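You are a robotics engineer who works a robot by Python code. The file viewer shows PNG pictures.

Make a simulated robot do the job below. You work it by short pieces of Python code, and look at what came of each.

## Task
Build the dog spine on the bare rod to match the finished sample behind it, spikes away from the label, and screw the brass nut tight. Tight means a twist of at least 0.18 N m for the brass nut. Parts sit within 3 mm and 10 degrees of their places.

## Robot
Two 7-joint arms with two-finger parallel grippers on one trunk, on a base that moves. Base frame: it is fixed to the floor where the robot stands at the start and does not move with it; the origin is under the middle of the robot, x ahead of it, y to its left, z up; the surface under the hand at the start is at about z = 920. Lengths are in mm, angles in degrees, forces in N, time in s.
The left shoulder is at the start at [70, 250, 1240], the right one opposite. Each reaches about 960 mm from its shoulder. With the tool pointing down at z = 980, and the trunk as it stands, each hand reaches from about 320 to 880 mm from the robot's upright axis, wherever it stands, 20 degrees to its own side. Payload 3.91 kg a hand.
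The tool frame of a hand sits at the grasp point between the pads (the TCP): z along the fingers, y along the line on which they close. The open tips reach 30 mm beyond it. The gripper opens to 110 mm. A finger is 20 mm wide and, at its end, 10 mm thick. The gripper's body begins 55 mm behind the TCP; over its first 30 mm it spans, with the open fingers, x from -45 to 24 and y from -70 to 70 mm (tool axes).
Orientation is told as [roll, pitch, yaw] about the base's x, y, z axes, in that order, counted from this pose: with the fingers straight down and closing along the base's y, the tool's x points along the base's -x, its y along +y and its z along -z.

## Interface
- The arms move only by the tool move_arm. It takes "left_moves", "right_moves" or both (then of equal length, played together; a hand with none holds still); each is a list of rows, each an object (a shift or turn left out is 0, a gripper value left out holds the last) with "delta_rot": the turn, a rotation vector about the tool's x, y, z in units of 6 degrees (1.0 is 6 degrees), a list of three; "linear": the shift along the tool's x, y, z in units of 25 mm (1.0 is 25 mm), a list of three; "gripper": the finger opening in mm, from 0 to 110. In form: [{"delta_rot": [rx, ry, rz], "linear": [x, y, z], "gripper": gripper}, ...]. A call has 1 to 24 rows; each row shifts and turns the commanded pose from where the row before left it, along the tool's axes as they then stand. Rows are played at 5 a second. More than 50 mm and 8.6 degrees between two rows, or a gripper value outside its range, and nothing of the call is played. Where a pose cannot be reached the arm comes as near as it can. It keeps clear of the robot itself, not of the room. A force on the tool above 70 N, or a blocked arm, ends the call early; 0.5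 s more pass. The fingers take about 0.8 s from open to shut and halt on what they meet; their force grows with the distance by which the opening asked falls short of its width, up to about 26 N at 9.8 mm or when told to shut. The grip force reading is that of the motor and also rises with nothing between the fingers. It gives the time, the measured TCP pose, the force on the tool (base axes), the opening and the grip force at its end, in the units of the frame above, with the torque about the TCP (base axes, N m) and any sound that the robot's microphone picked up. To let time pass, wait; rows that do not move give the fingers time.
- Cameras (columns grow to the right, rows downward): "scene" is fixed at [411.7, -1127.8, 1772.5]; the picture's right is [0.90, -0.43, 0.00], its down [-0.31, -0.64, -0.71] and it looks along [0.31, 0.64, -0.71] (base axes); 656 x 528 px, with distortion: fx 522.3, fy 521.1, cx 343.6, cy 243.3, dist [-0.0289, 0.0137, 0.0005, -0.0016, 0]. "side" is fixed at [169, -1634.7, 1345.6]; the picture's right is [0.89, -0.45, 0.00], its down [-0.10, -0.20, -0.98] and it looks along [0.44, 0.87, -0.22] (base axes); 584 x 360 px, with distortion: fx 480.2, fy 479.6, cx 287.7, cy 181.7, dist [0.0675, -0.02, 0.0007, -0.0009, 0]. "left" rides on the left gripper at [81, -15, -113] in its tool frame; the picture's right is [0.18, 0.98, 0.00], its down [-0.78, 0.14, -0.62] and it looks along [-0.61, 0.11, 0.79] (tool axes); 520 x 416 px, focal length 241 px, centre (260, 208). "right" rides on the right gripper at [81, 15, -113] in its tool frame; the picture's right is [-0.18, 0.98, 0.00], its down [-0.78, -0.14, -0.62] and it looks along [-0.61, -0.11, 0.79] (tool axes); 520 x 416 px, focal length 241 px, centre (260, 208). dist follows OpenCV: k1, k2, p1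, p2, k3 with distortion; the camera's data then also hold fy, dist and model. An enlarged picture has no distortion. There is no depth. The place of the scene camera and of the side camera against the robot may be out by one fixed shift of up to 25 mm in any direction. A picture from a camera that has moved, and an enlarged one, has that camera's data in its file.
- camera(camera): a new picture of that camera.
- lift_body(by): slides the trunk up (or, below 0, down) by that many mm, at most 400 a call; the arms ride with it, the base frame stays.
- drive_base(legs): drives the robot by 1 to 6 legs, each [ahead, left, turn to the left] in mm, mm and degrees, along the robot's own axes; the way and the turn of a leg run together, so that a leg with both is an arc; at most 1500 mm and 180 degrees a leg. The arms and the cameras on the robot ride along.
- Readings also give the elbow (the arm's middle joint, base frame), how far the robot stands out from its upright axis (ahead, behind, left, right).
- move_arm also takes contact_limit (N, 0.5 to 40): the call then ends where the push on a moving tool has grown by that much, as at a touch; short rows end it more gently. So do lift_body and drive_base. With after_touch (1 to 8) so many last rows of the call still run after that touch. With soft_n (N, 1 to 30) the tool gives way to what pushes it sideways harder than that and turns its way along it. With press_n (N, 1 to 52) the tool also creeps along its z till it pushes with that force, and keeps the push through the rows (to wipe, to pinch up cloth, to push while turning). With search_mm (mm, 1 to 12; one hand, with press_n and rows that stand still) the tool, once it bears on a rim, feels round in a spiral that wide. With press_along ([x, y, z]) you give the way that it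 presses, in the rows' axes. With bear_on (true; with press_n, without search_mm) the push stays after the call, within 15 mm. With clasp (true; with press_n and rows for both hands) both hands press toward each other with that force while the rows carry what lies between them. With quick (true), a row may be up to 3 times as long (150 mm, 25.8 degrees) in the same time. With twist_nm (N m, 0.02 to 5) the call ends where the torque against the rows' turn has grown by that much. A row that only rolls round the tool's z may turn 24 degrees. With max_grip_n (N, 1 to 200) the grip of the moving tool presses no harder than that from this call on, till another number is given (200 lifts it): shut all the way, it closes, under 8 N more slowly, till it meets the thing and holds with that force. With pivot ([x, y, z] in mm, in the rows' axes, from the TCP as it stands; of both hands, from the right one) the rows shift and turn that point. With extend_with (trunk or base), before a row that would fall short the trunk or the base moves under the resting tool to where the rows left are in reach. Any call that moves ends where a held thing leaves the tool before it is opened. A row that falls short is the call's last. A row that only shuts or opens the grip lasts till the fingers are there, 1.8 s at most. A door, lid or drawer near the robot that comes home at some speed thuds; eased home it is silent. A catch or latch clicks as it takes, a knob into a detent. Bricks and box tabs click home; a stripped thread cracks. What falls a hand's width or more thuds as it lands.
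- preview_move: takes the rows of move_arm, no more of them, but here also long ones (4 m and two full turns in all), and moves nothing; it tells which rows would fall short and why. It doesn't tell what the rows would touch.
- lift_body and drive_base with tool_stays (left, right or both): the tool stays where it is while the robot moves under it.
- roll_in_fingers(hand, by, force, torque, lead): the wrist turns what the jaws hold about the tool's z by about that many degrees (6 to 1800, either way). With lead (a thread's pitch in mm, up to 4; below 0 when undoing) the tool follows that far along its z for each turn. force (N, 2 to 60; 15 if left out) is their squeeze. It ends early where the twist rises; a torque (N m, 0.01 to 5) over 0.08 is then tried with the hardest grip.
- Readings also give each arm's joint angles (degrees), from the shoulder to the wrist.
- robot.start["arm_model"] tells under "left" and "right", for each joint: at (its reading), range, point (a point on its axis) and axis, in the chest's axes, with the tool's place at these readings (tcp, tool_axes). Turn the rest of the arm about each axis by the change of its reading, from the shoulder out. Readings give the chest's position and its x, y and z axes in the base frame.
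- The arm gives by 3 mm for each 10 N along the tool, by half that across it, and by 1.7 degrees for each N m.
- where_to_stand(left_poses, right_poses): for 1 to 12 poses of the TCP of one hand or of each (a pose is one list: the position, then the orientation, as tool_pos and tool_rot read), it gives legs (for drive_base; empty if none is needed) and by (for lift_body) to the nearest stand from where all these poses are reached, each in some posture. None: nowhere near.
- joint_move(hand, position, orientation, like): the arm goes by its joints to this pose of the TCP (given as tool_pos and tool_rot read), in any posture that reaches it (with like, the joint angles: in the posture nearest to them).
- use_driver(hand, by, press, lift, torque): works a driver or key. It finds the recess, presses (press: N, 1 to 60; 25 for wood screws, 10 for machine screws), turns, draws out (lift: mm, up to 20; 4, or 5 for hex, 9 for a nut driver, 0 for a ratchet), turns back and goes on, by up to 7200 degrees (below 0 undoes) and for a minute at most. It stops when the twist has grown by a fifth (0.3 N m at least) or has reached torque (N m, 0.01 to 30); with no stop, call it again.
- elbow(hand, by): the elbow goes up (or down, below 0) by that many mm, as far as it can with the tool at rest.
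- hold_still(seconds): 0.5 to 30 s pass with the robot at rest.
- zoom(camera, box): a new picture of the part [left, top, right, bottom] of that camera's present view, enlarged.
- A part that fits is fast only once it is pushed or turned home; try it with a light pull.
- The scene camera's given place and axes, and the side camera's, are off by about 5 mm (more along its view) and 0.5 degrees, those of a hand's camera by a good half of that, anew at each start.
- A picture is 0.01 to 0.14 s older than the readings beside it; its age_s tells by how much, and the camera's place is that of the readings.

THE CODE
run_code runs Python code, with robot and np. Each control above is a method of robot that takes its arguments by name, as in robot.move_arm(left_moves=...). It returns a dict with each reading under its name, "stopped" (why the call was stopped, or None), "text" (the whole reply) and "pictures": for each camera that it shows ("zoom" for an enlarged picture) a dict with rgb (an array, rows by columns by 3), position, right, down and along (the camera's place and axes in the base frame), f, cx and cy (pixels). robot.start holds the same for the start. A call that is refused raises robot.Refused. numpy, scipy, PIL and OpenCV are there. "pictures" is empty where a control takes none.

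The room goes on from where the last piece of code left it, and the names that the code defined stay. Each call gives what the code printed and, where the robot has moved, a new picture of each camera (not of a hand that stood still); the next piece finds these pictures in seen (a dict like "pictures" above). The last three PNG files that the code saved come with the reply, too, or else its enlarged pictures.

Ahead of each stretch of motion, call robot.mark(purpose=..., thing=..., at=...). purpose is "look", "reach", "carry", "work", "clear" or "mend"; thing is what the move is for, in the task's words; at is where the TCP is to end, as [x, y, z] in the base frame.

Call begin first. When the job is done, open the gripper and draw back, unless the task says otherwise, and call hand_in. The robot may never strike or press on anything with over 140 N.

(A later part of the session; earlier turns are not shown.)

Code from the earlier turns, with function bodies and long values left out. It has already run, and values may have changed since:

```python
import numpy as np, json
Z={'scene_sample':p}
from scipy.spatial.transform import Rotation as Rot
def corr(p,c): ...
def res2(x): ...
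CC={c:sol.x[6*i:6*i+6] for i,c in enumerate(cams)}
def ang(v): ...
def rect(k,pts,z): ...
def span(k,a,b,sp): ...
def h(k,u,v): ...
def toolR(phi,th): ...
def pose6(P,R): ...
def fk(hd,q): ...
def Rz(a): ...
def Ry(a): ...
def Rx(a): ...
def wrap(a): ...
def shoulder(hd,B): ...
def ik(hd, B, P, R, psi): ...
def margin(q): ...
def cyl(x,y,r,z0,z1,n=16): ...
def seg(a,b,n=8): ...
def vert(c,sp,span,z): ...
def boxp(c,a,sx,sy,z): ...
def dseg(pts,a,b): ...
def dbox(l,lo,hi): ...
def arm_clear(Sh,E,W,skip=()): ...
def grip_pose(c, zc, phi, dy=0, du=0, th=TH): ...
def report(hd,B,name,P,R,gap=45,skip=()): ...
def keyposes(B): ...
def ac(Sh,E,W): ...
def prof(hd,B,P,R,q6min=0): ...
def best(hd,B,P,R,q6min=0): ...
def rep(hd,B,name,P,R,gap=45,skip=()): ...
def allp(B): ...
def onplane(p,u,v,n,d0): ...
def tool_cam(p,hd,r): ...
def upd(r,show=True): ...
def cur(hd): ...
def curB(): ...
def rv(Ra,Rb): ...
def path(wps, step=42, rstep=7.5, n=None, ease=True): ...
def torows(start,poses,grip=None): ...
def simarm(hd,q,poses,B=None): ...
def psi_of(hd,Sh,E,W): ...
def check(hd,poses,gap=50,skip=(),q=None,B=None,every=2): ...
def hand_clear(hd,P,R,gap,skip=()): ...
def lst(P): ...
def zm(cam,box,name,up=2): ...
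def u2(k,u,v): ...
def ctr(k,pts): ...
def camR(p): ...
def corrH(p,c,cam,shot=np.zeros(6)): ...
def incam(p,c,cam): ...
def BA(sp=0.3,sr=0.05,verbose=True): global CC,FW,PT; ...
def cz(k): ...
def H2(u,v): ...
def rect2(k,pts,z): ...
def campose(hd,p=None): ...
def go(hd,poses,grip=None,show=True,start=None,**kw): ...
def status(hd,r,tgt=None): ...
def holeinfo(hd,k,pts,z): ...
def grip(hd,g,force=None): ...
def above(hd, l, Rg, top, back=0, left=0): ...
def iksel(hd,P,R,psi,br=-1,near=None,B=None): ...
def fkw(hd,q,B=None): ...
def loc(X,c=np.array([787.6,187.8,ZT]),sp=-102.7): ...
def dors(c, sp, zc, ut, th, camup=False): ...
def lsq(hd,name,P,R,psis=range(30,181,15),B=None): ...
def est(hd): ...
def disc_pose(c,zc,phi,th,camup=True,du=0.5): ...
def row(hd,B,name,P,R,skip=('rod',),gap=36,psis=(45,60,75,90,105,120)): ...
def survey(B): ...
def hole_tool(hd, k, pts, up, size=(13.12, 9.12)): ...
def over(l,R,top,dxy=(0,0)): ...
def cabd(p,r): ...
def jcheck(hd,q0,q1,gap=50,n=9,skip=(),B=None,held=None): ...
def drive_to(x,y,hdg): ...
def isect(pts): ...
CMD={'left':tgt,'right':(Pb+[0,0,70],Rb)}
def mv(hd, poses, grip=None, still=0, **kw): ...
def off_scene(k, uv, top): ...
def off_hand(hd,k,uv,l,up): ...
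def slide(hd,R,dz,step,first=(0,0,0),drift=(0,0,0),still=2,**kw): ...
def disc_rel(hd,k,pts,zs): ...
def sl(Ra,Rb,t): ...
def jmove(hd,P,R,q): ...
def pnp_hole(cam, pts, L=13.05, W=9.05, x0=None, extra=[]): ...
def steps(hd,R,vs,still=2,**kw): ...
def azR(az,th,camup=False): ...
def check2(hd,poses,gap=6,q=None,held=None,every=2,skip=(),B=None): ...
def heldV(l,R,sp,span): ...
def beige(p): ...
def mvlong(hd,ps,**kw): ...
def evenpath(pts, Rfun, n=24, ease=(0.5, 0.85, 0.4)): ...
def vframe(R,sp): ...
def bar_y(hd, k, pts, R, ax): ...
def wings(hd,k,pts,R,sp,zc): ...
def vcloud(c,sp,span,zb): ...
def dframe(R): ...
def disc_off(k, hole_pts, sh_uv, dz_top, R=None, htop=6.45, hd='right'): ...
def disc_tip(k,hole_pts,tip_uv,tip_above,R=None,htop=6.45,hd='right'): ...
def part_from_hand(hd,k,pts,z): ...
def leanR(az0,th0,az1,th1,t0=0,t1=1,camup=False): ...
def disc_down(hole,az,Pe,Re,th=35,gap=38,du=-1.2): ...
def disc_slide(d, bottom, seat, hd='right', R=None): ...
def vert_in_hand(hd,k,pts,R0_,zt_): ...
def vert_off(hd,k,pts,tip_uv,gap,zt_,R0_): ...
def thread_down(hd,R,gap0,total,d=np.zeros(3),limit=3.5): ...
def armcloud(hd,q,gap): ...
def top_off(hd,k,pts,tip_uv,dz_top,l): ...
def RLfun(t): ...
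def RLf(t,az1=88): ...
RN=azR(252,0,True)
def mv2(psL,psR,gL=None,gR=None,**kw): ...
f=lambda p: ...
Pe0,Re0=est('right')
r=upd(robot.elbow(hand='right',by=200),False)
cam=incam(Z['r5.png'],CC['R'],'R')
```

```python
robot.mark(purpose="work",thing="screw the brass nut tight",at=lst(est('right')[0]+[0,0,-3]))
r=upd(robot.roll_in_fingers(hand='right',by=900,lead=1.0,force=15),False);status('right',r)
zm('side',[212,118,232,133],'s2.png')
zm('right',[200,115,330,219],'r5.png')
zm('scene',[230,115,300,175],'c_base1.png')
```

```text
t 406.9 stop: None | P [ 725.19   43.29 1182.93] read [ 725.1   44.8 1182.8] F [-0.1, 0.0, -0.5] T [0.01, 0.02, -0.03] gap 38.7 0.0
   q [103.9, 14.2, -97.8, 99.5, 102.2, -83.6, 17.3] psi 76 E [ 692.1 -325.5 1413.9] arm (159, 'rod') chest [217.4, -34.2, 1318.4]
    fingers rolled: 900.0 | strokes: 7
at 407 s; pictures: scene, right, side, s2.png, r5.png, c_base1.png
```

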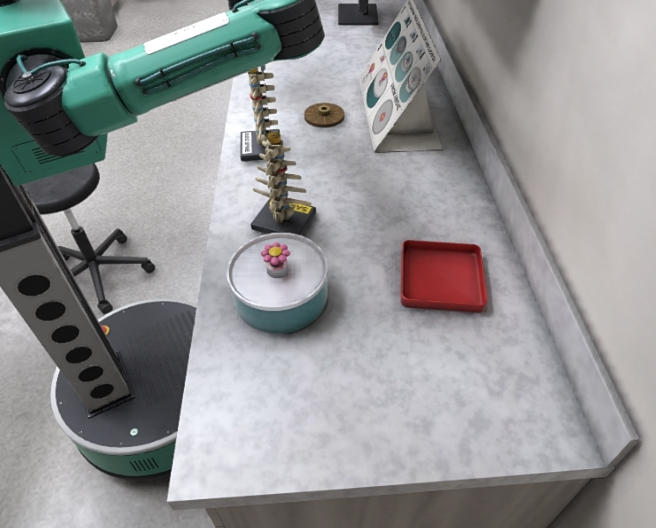

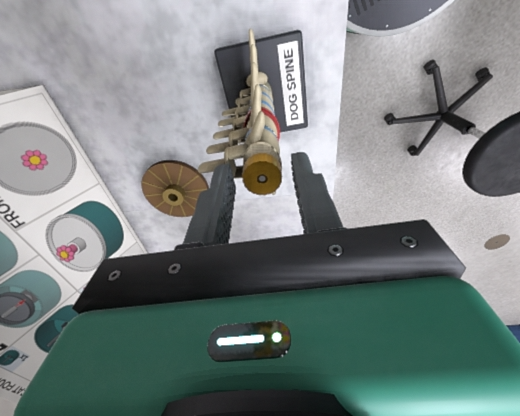

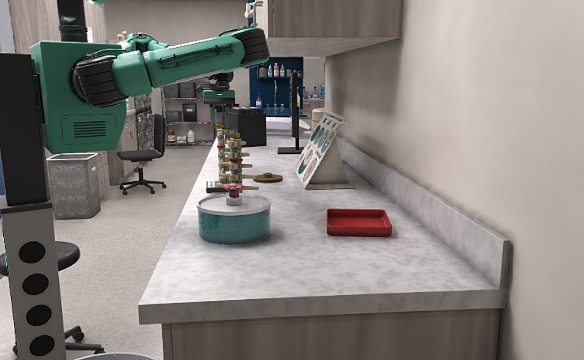

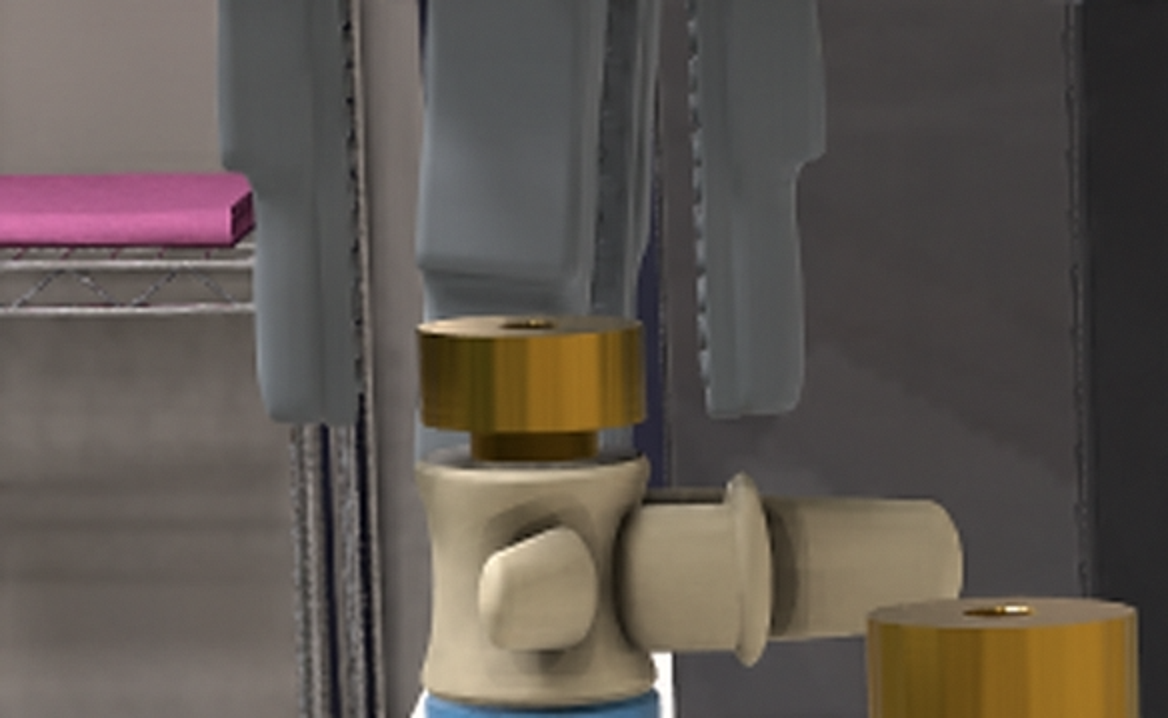

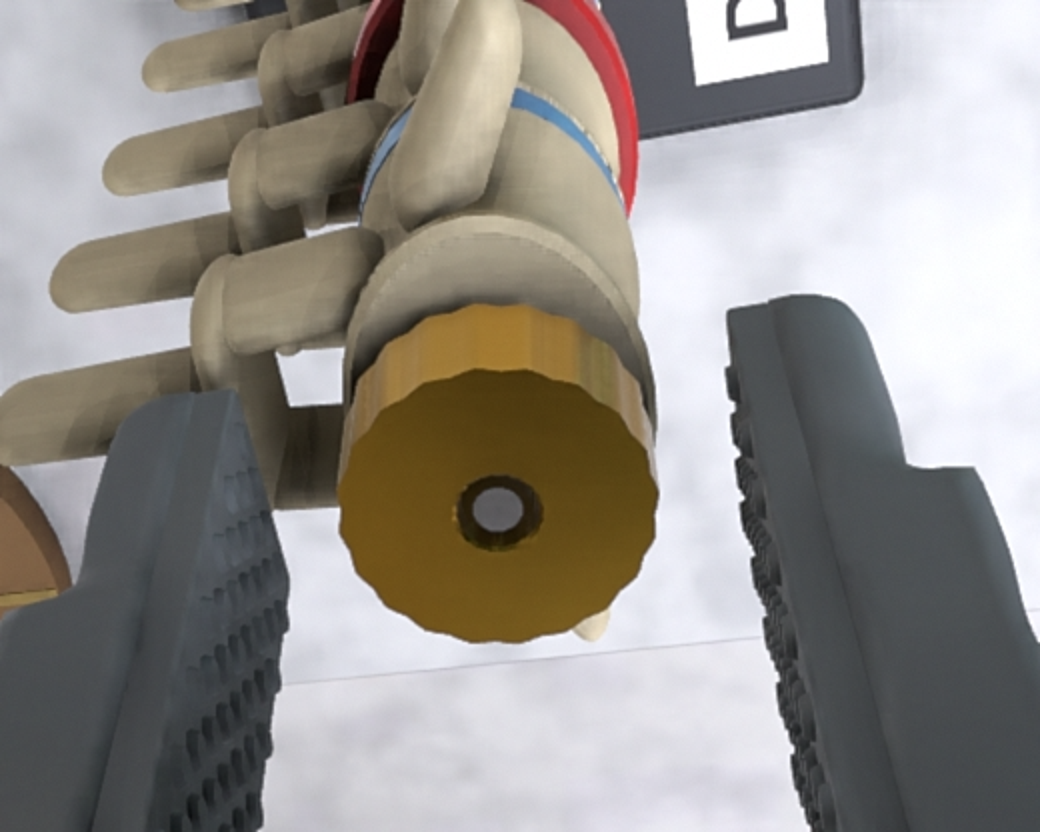

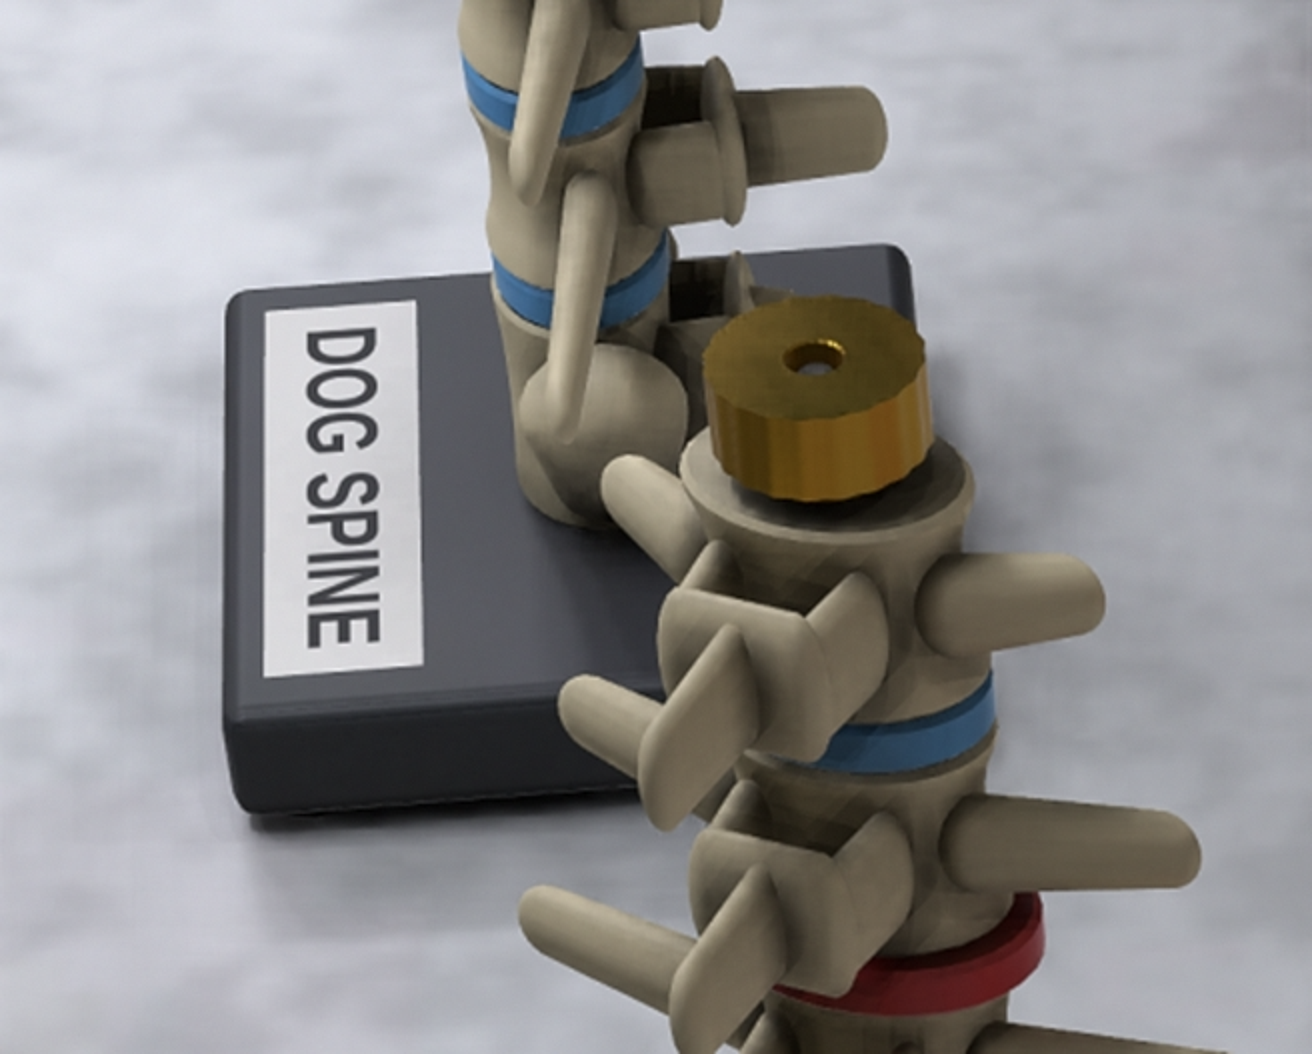

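```python
r=upd(robot.roll_in_fingers(hand='right',by=450,lead=1.0,force=15,torque=0.26),False);status('right',r)
zm('side',[212,118,232,133],'s2.png')
zm('right',[200,115,330,219],'r5.png')
zm('scene',[230,115,300,175],'c_base1.png')
```

```text
t 442.0 stop: the twist at the wrist rose to the torque asked for | P [ 726.52   44.9  1182.9 ] read [ 725.1   44.9 1182.9] F [0.3, 0.4, -0.3] T [-0.02, 0.0, 0.02] gap 38.4 0.2
   q [89.1, 13.7, -80.8, 99.0, 90.8, -99.6, 34.0] psi 96 E [ 703.3 -321.4 1316.8] arm (96, 'sample') chest [217.5, -34.3, 1318.4]
    fingers rolled: 367.0 | strokes: 5 | stopped: the twist at the wrist rose to the torque asked for
at 442 s; pictures: scene, right, side, s2.png, r5.png, c_base1.png
```

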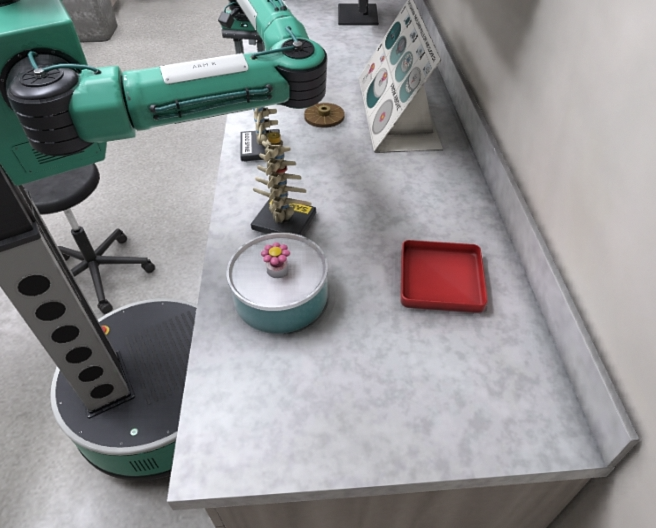

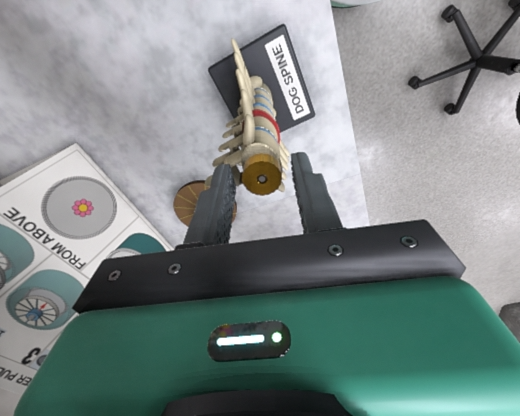

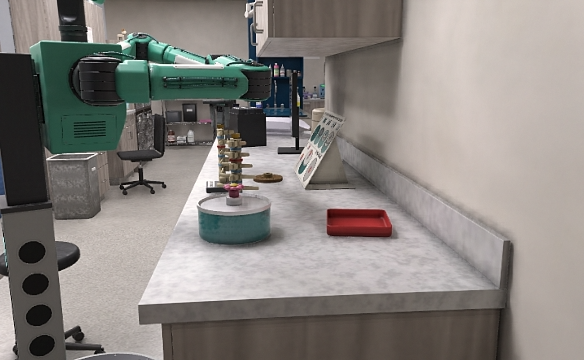

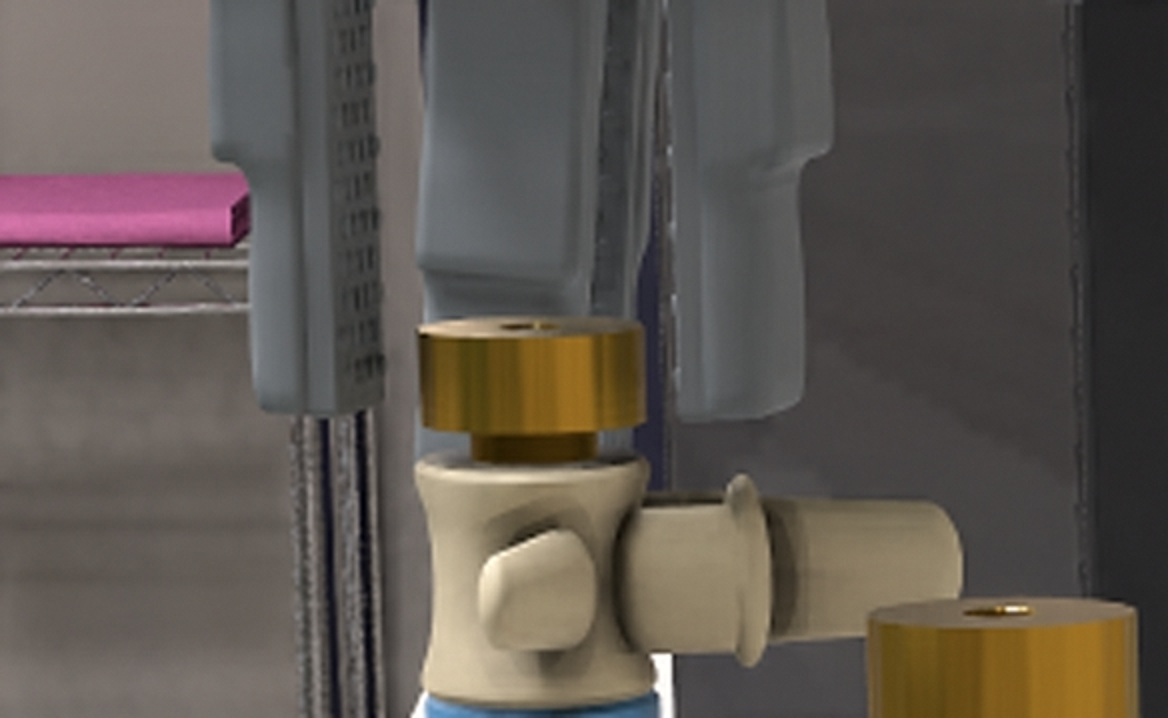

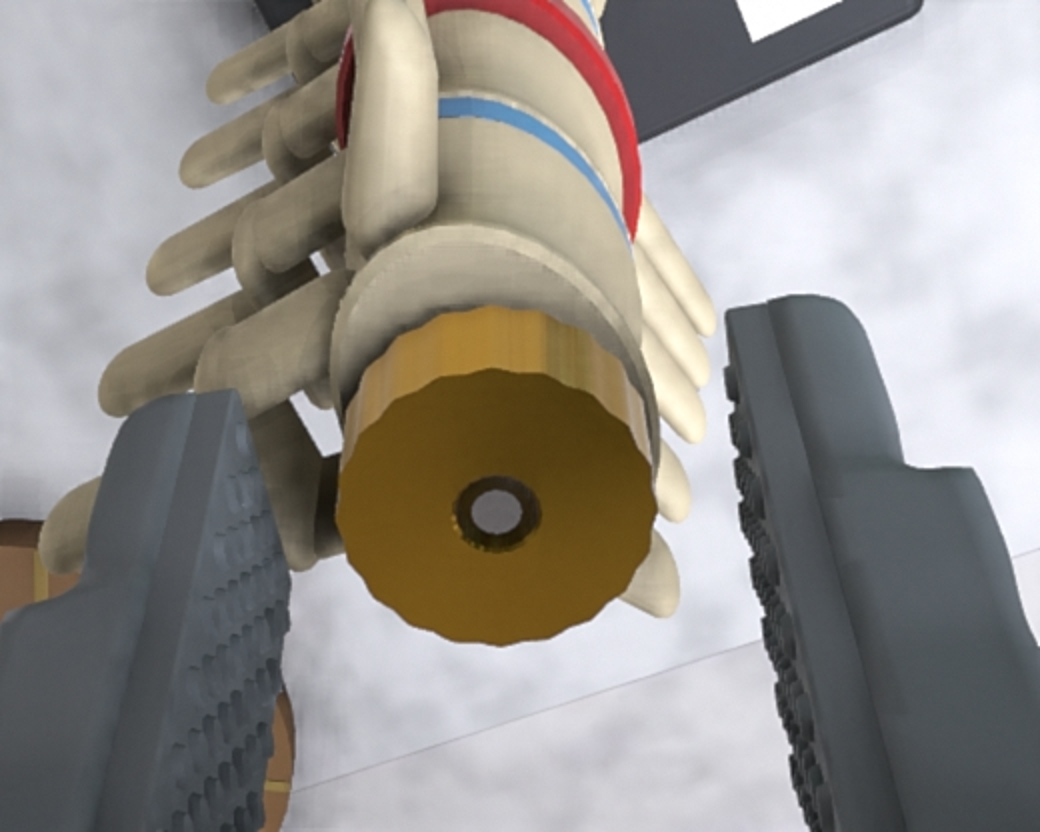

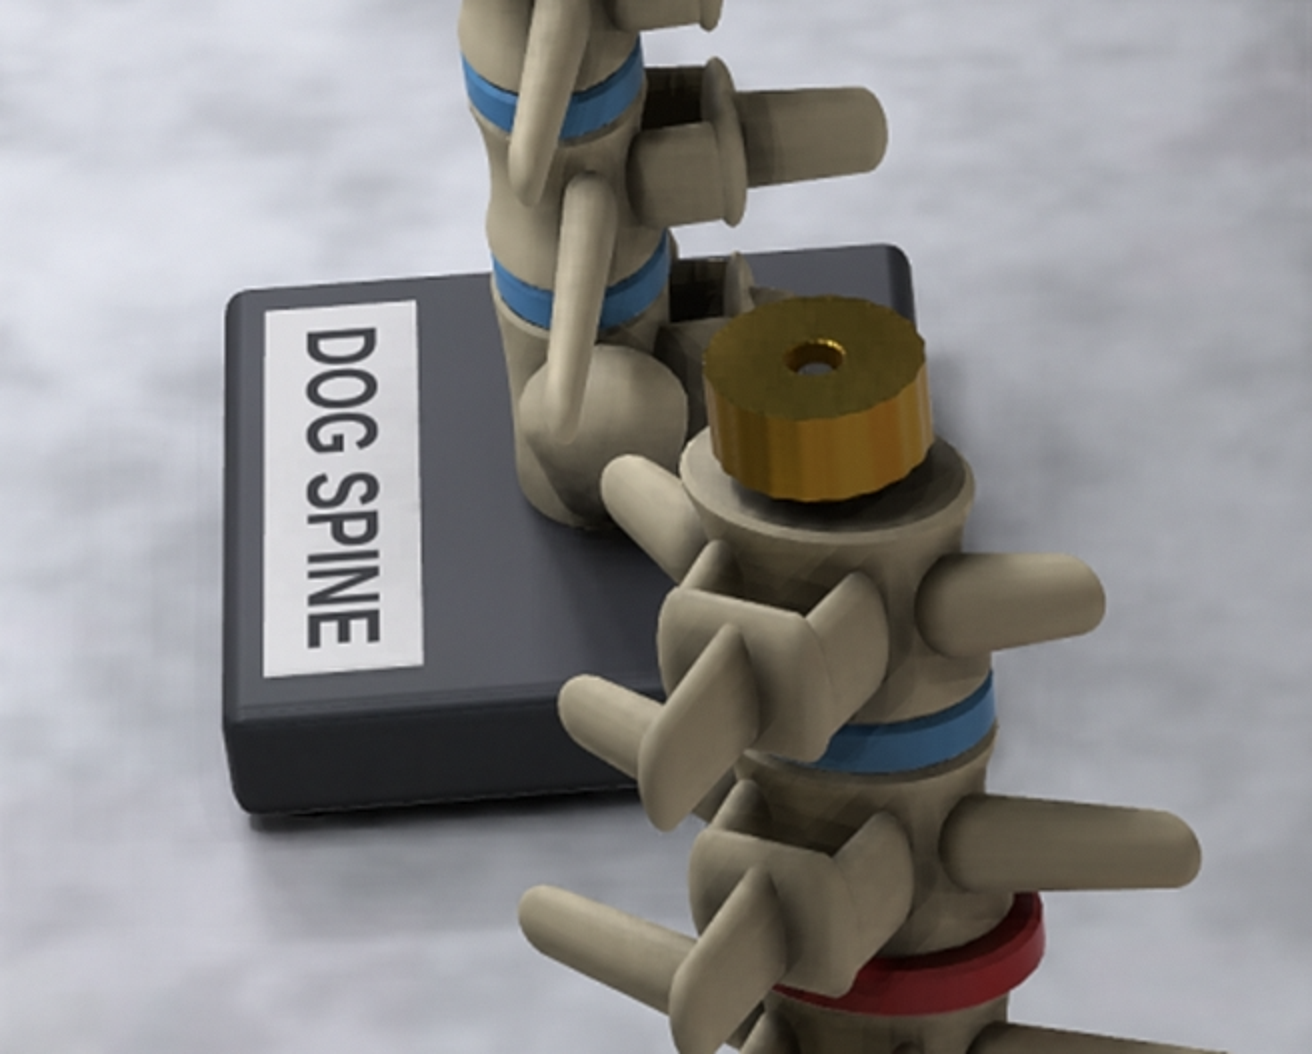

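```python
robot.mark(purpose="work",thing="check the brass nut's twist",at=lst(est('right')[0]))
r=upd(robot.move_arm(right_moves=[dict(gripper=0)],max_grip_n=200),False);status('right',r)
zm('right',[200,115,330,219],'r5.png');y0=r['right_tool_rot'][2]
r=upd(robot.move_arm(right_moves=[dict(delta_rot=[0,0,1.2/6])]*16,twist_nm=0.25),False);status('right',r);print('turned',y0-r['right_tool_rot'][2])
zm('right',[200,115,330,219],'r6.png')
zm('side',[212,118,232,133],'s2.png')
```

```text
t 442.6 stop: None | P [ 726.57   44.62 1182.88] read [ 725.2   44.6 1182.9] F [-1.4, 0.2, -0.1] T [0.07, 0.04, 0.02] gap 24.2 25.8
   q [89.1, 13.8, -80.8, 98.9, 90.8, -99.7, 33.9] psi 96 E [ 703.3 -321.4 1316.8] arm (96, 'sample') chest [217.3, -34.0, 1318.4]
t 443.7 stop: stopped in row 3 (right hand): the torque grew by the amount asked; the commanded pose is now the measured one | P [ 726.46   42.46 1182.86] read [ 725.1   44.6 1182.9] F [1.5, -0.6, -0.8] T [0.05, -0.04, -0.1] gap 24.2 26.1
   q [89.0, 13.8, -80.7, 99.2, 90.7, -99.6, 36.1] psi 96 E [ 700.1 -322.5 1318.9] arm (98, 'sample') chest [217.9, -34.1, 1318.4]
    stopped in row 3 (right hand): the torque grew by the amount asked; the commanded pose is now the measured one
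turned 2.0
at 444 s; pictures: scene, right, side, r5.png, r6.png, s2.png
```

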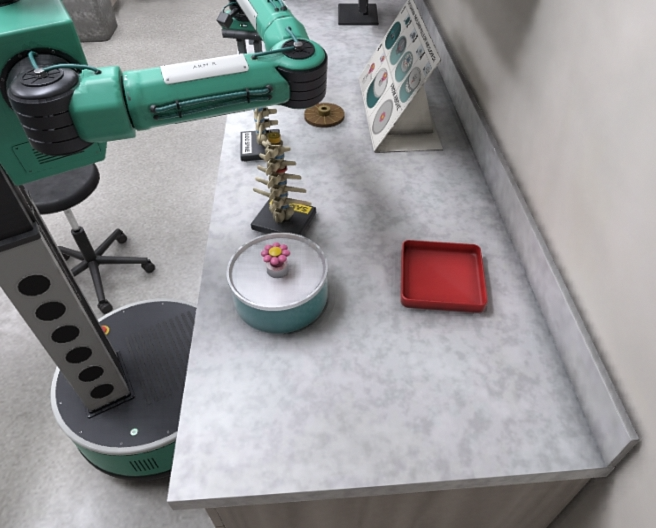

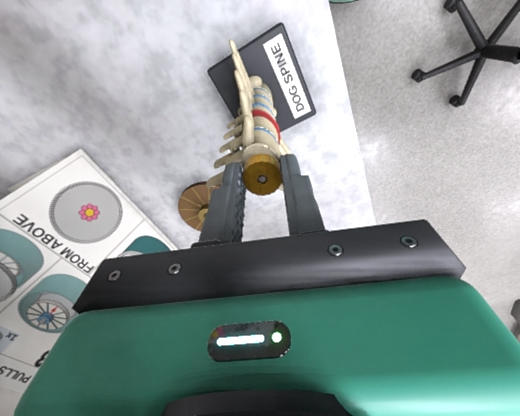

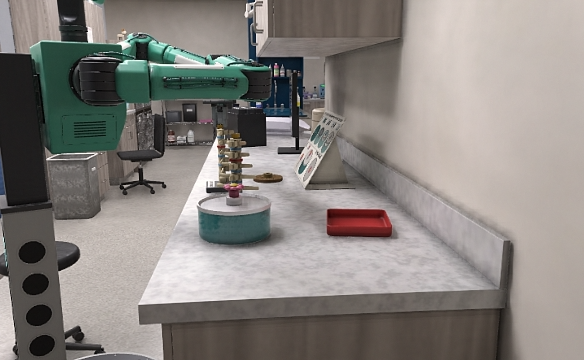

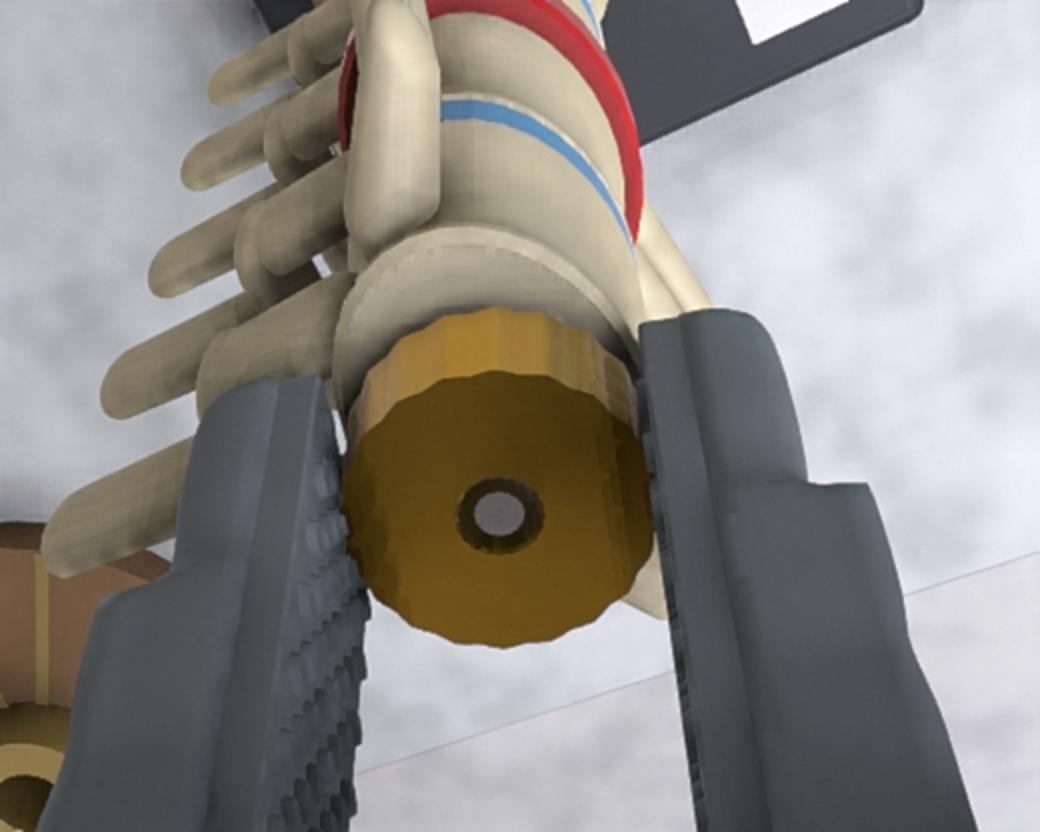

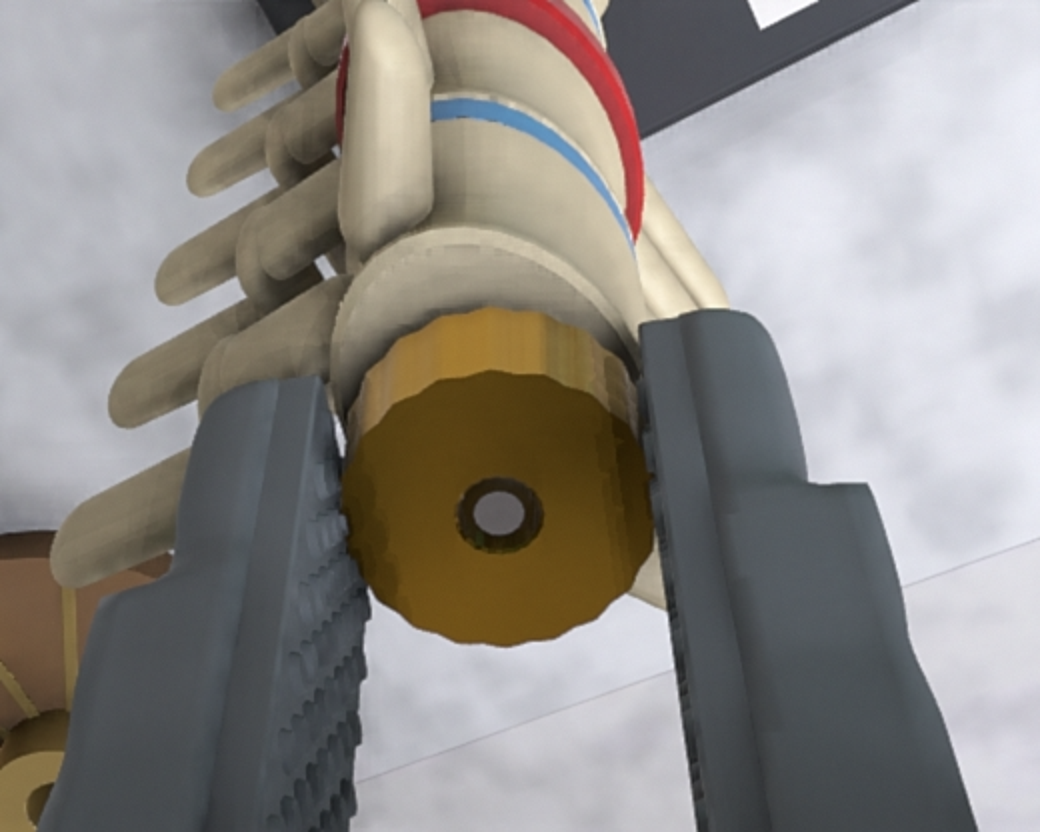

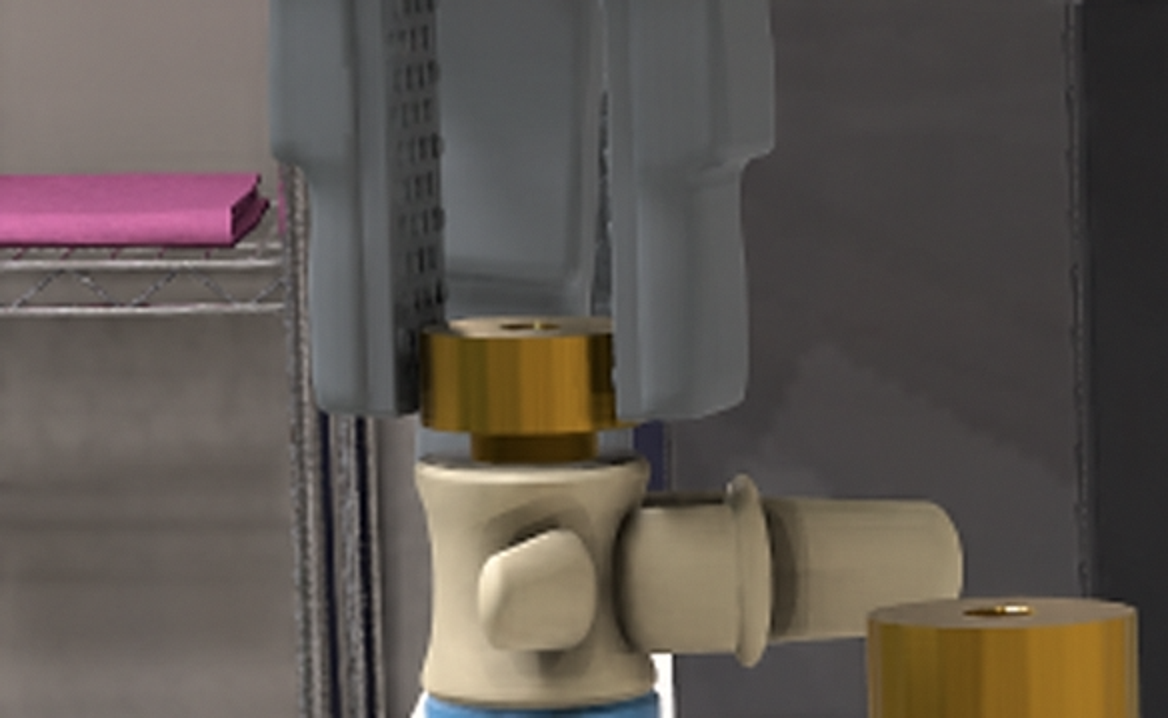

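```python
Pe,Re=est('right')
PE=np.array([580,-25,1245.])
ps=evenpath([Pe,Pe+[-1,0,34],Pe+[-55,-22,58],PE],lambda t:Re,10)
q=check2('right',ps,42,every=1)
```

```text
rows 10 largest step [23.05  0.  ]
0 [ 726.   44. 1194.] hand (20, 'stack') arm (100, 'sample') cab 95 F psi 97 [  90   14  -80   99   92 -100   35] err 0.0 
1 [ 725.   44. 1217.] hand (33, 'rod') arm (110, 'sample') cab 85 F psi 97 [  91   14  -79   98   93 -102   36] err 0.0 
2 [ 708.   37. 1231.] hand (41, 'rod') arm (117, 'sample') cab 85 F psi 97 [  92   15  -78  101   95 -103   38] err 0.0 
3 [ 688.   29. 1238.] hand (52, 'rod') arm (121, 'sample') cab 89 F psi 97 [  93   16  -77  105   97 -103   41] err 0.0 
4 [ 667.   20. 1241.] hand (66, 'rod') arm (124, 'sample') cab 95 F psi 97 [  93   17  -76  109   98 -103   44] err 0.0 
5 [ 646.   10. 1243.] hand (82, 'stack') arm (126, 'sample') cab 101 E psi 97 [  93   18  -75  113   99 -103   47] err 0.0 
6 [ 625.   -0. 1244.] hand (95, 'stack') arm (129, 'sample') cab 105 E psi 97 [  93   19  -75  117  101 -103   50] err 0.0 
7 [ 605.  -11. 1245.] hand (111, 'stack') arm (132, 'sample') cab 110 E psi 97 [  93   20  -74  121  102 -103   54] err 0.0 
8 [ 588.  -20. 1245.] hand (127, 'stack') arm (135, 'sample') cab 113 E psi 97 [  93   21  -73  124  103 -103   56] err 0.0 
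9 [ 580.  -25. 1245.] hand (134, 'stack') arm (136, 'sample') cab 115 E psi 96 [  94   21  -73  125  104 -103   57] err 0.0
at 444 s; pictures: none, as the robot has not moved
```

```python
robot.mark(purpose="clear",thing="brass nut",at=lst(PE))
r=grip('right',42)
CMD['right']=est('right')
r=mv('right',ps)
zm('side',[195,120,270,200],'f1.png')
zm('scene',[225,55,325,240],'f2.png')
zm('left',[0,60,160,240],'f3.png')
```

```text
t 444.4 stop: None | P [ 726.5    42.67 1183.04] read [ 725.2   44.7 1183. ] F [0.2, 0.4, 0.5] T [-0.02, -0.04, 0.03] gap 42.3 0.1
   q [89.0, 13.8, -80.7, 99.0, 90.7, -99.6, 36.0] psi 96 E [ 700.1 -322.5 1318.9] arm (98, 'sample') chest [217.5, -34.2, 1318.4]
t 446.8 stop: None | P [ 580.15  -25.88 1245.08] read [ 578.6  -25.5 1244.6] F [0.2, 0.1, -0.9] T [-0.01, -0.01, -0.03] gap 42.3 0.0
   err cam [ 0.15 -0.88  0.08] [ 0.12  0.15 -0.02] err read [-1.4 -0.5 -0.4] [-0.01  0.06  0.07]
   q [97.3, 21.0, -76.2, 125.4, 105.5, -99.6, 57.2] psi 92 E [ 687.5 -371.  1373.9] arm (157, 'sample') chest [217.1, -35.0, 1318.3]
at 447 s; pictures: scene, right, side, f1.png, f2.png, f3.png
```

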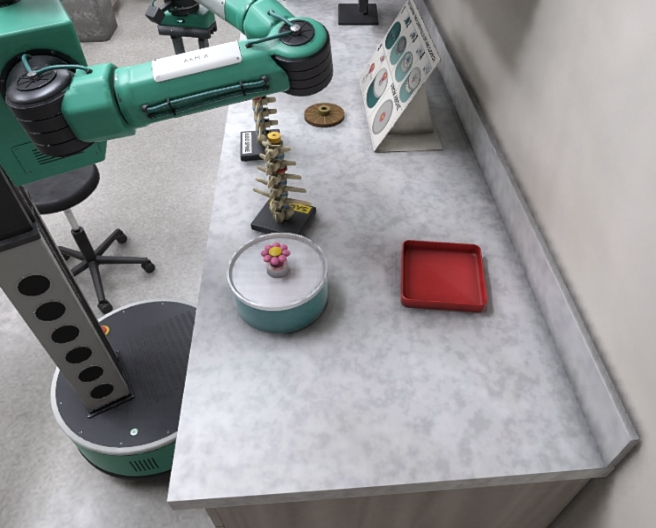

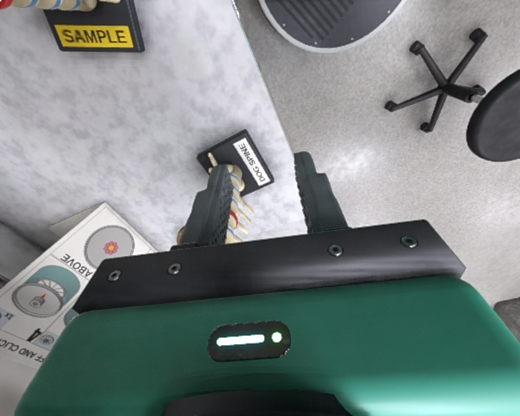

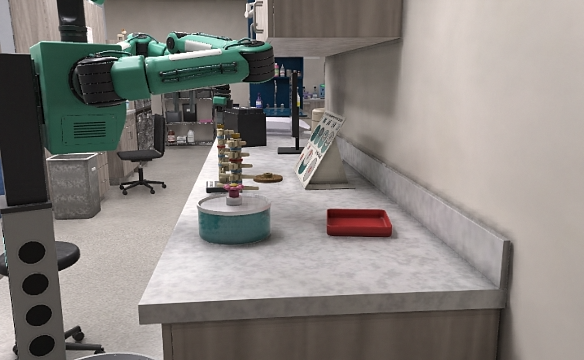

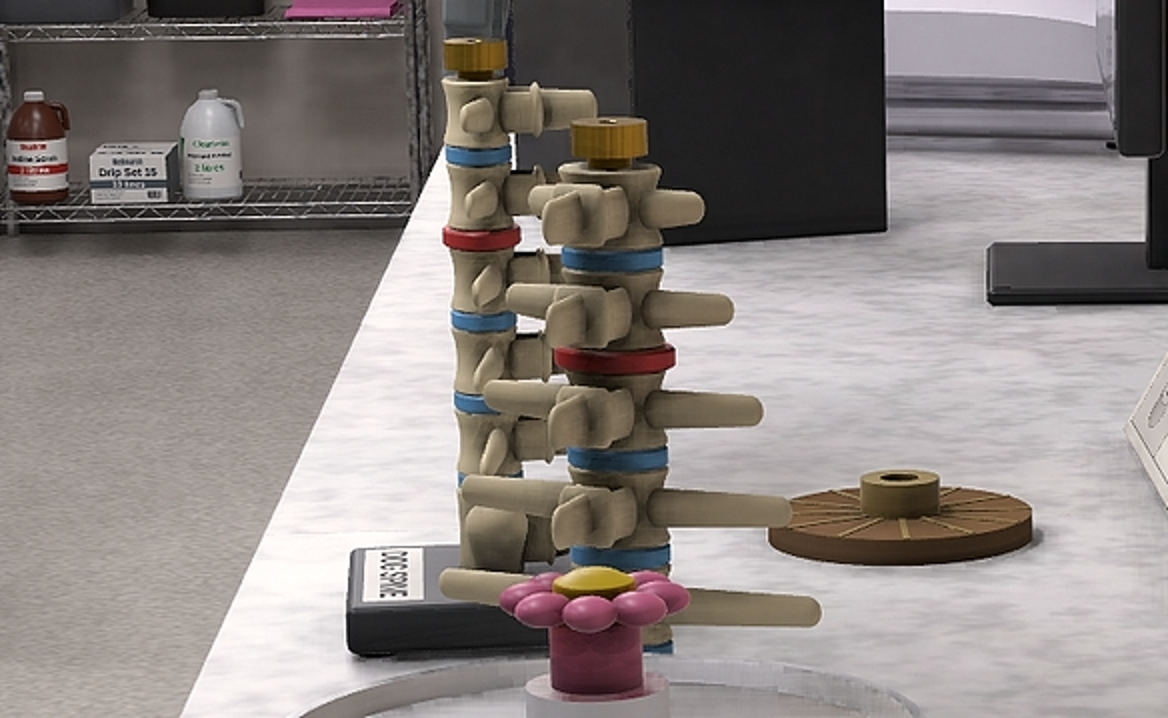

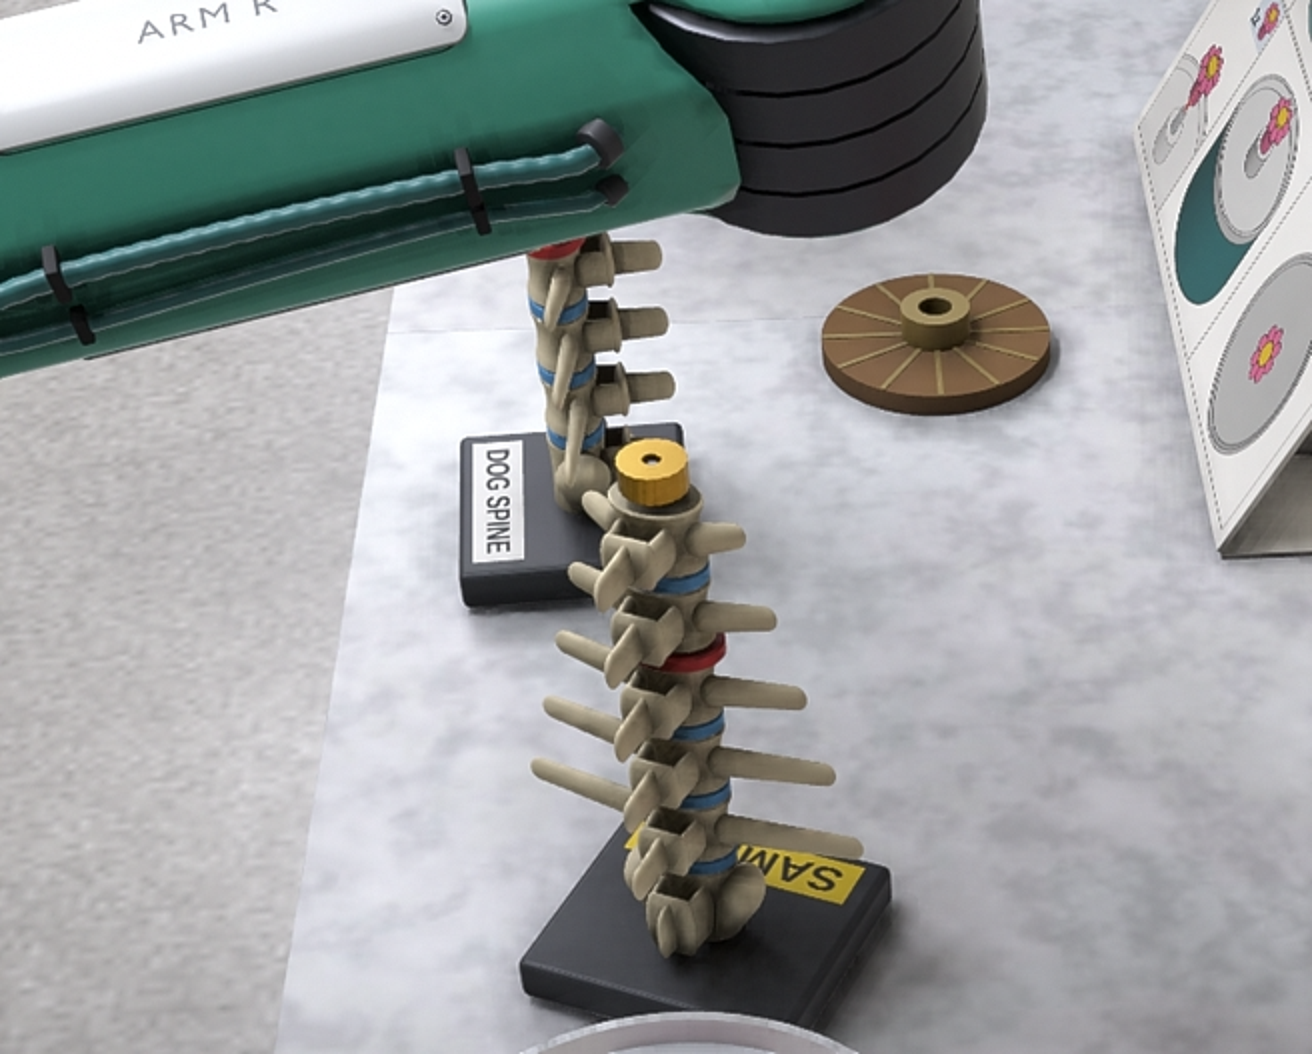

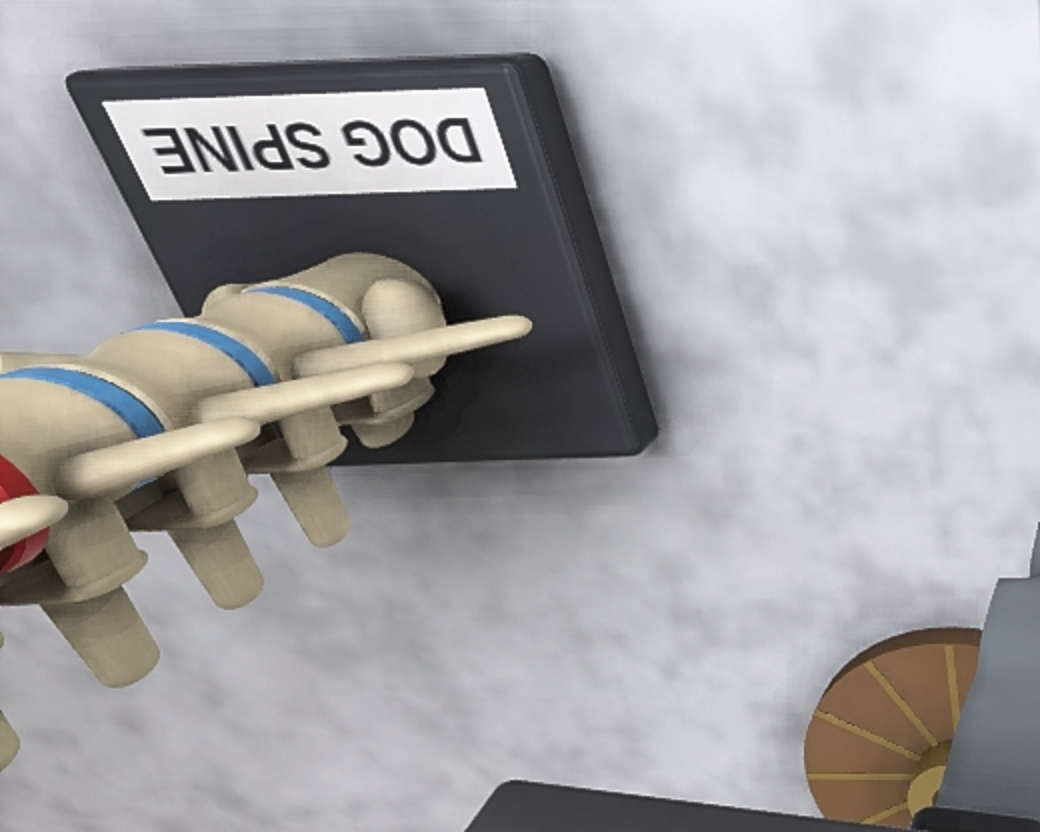

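Request:
hand_in()

```text
Handed in.
```

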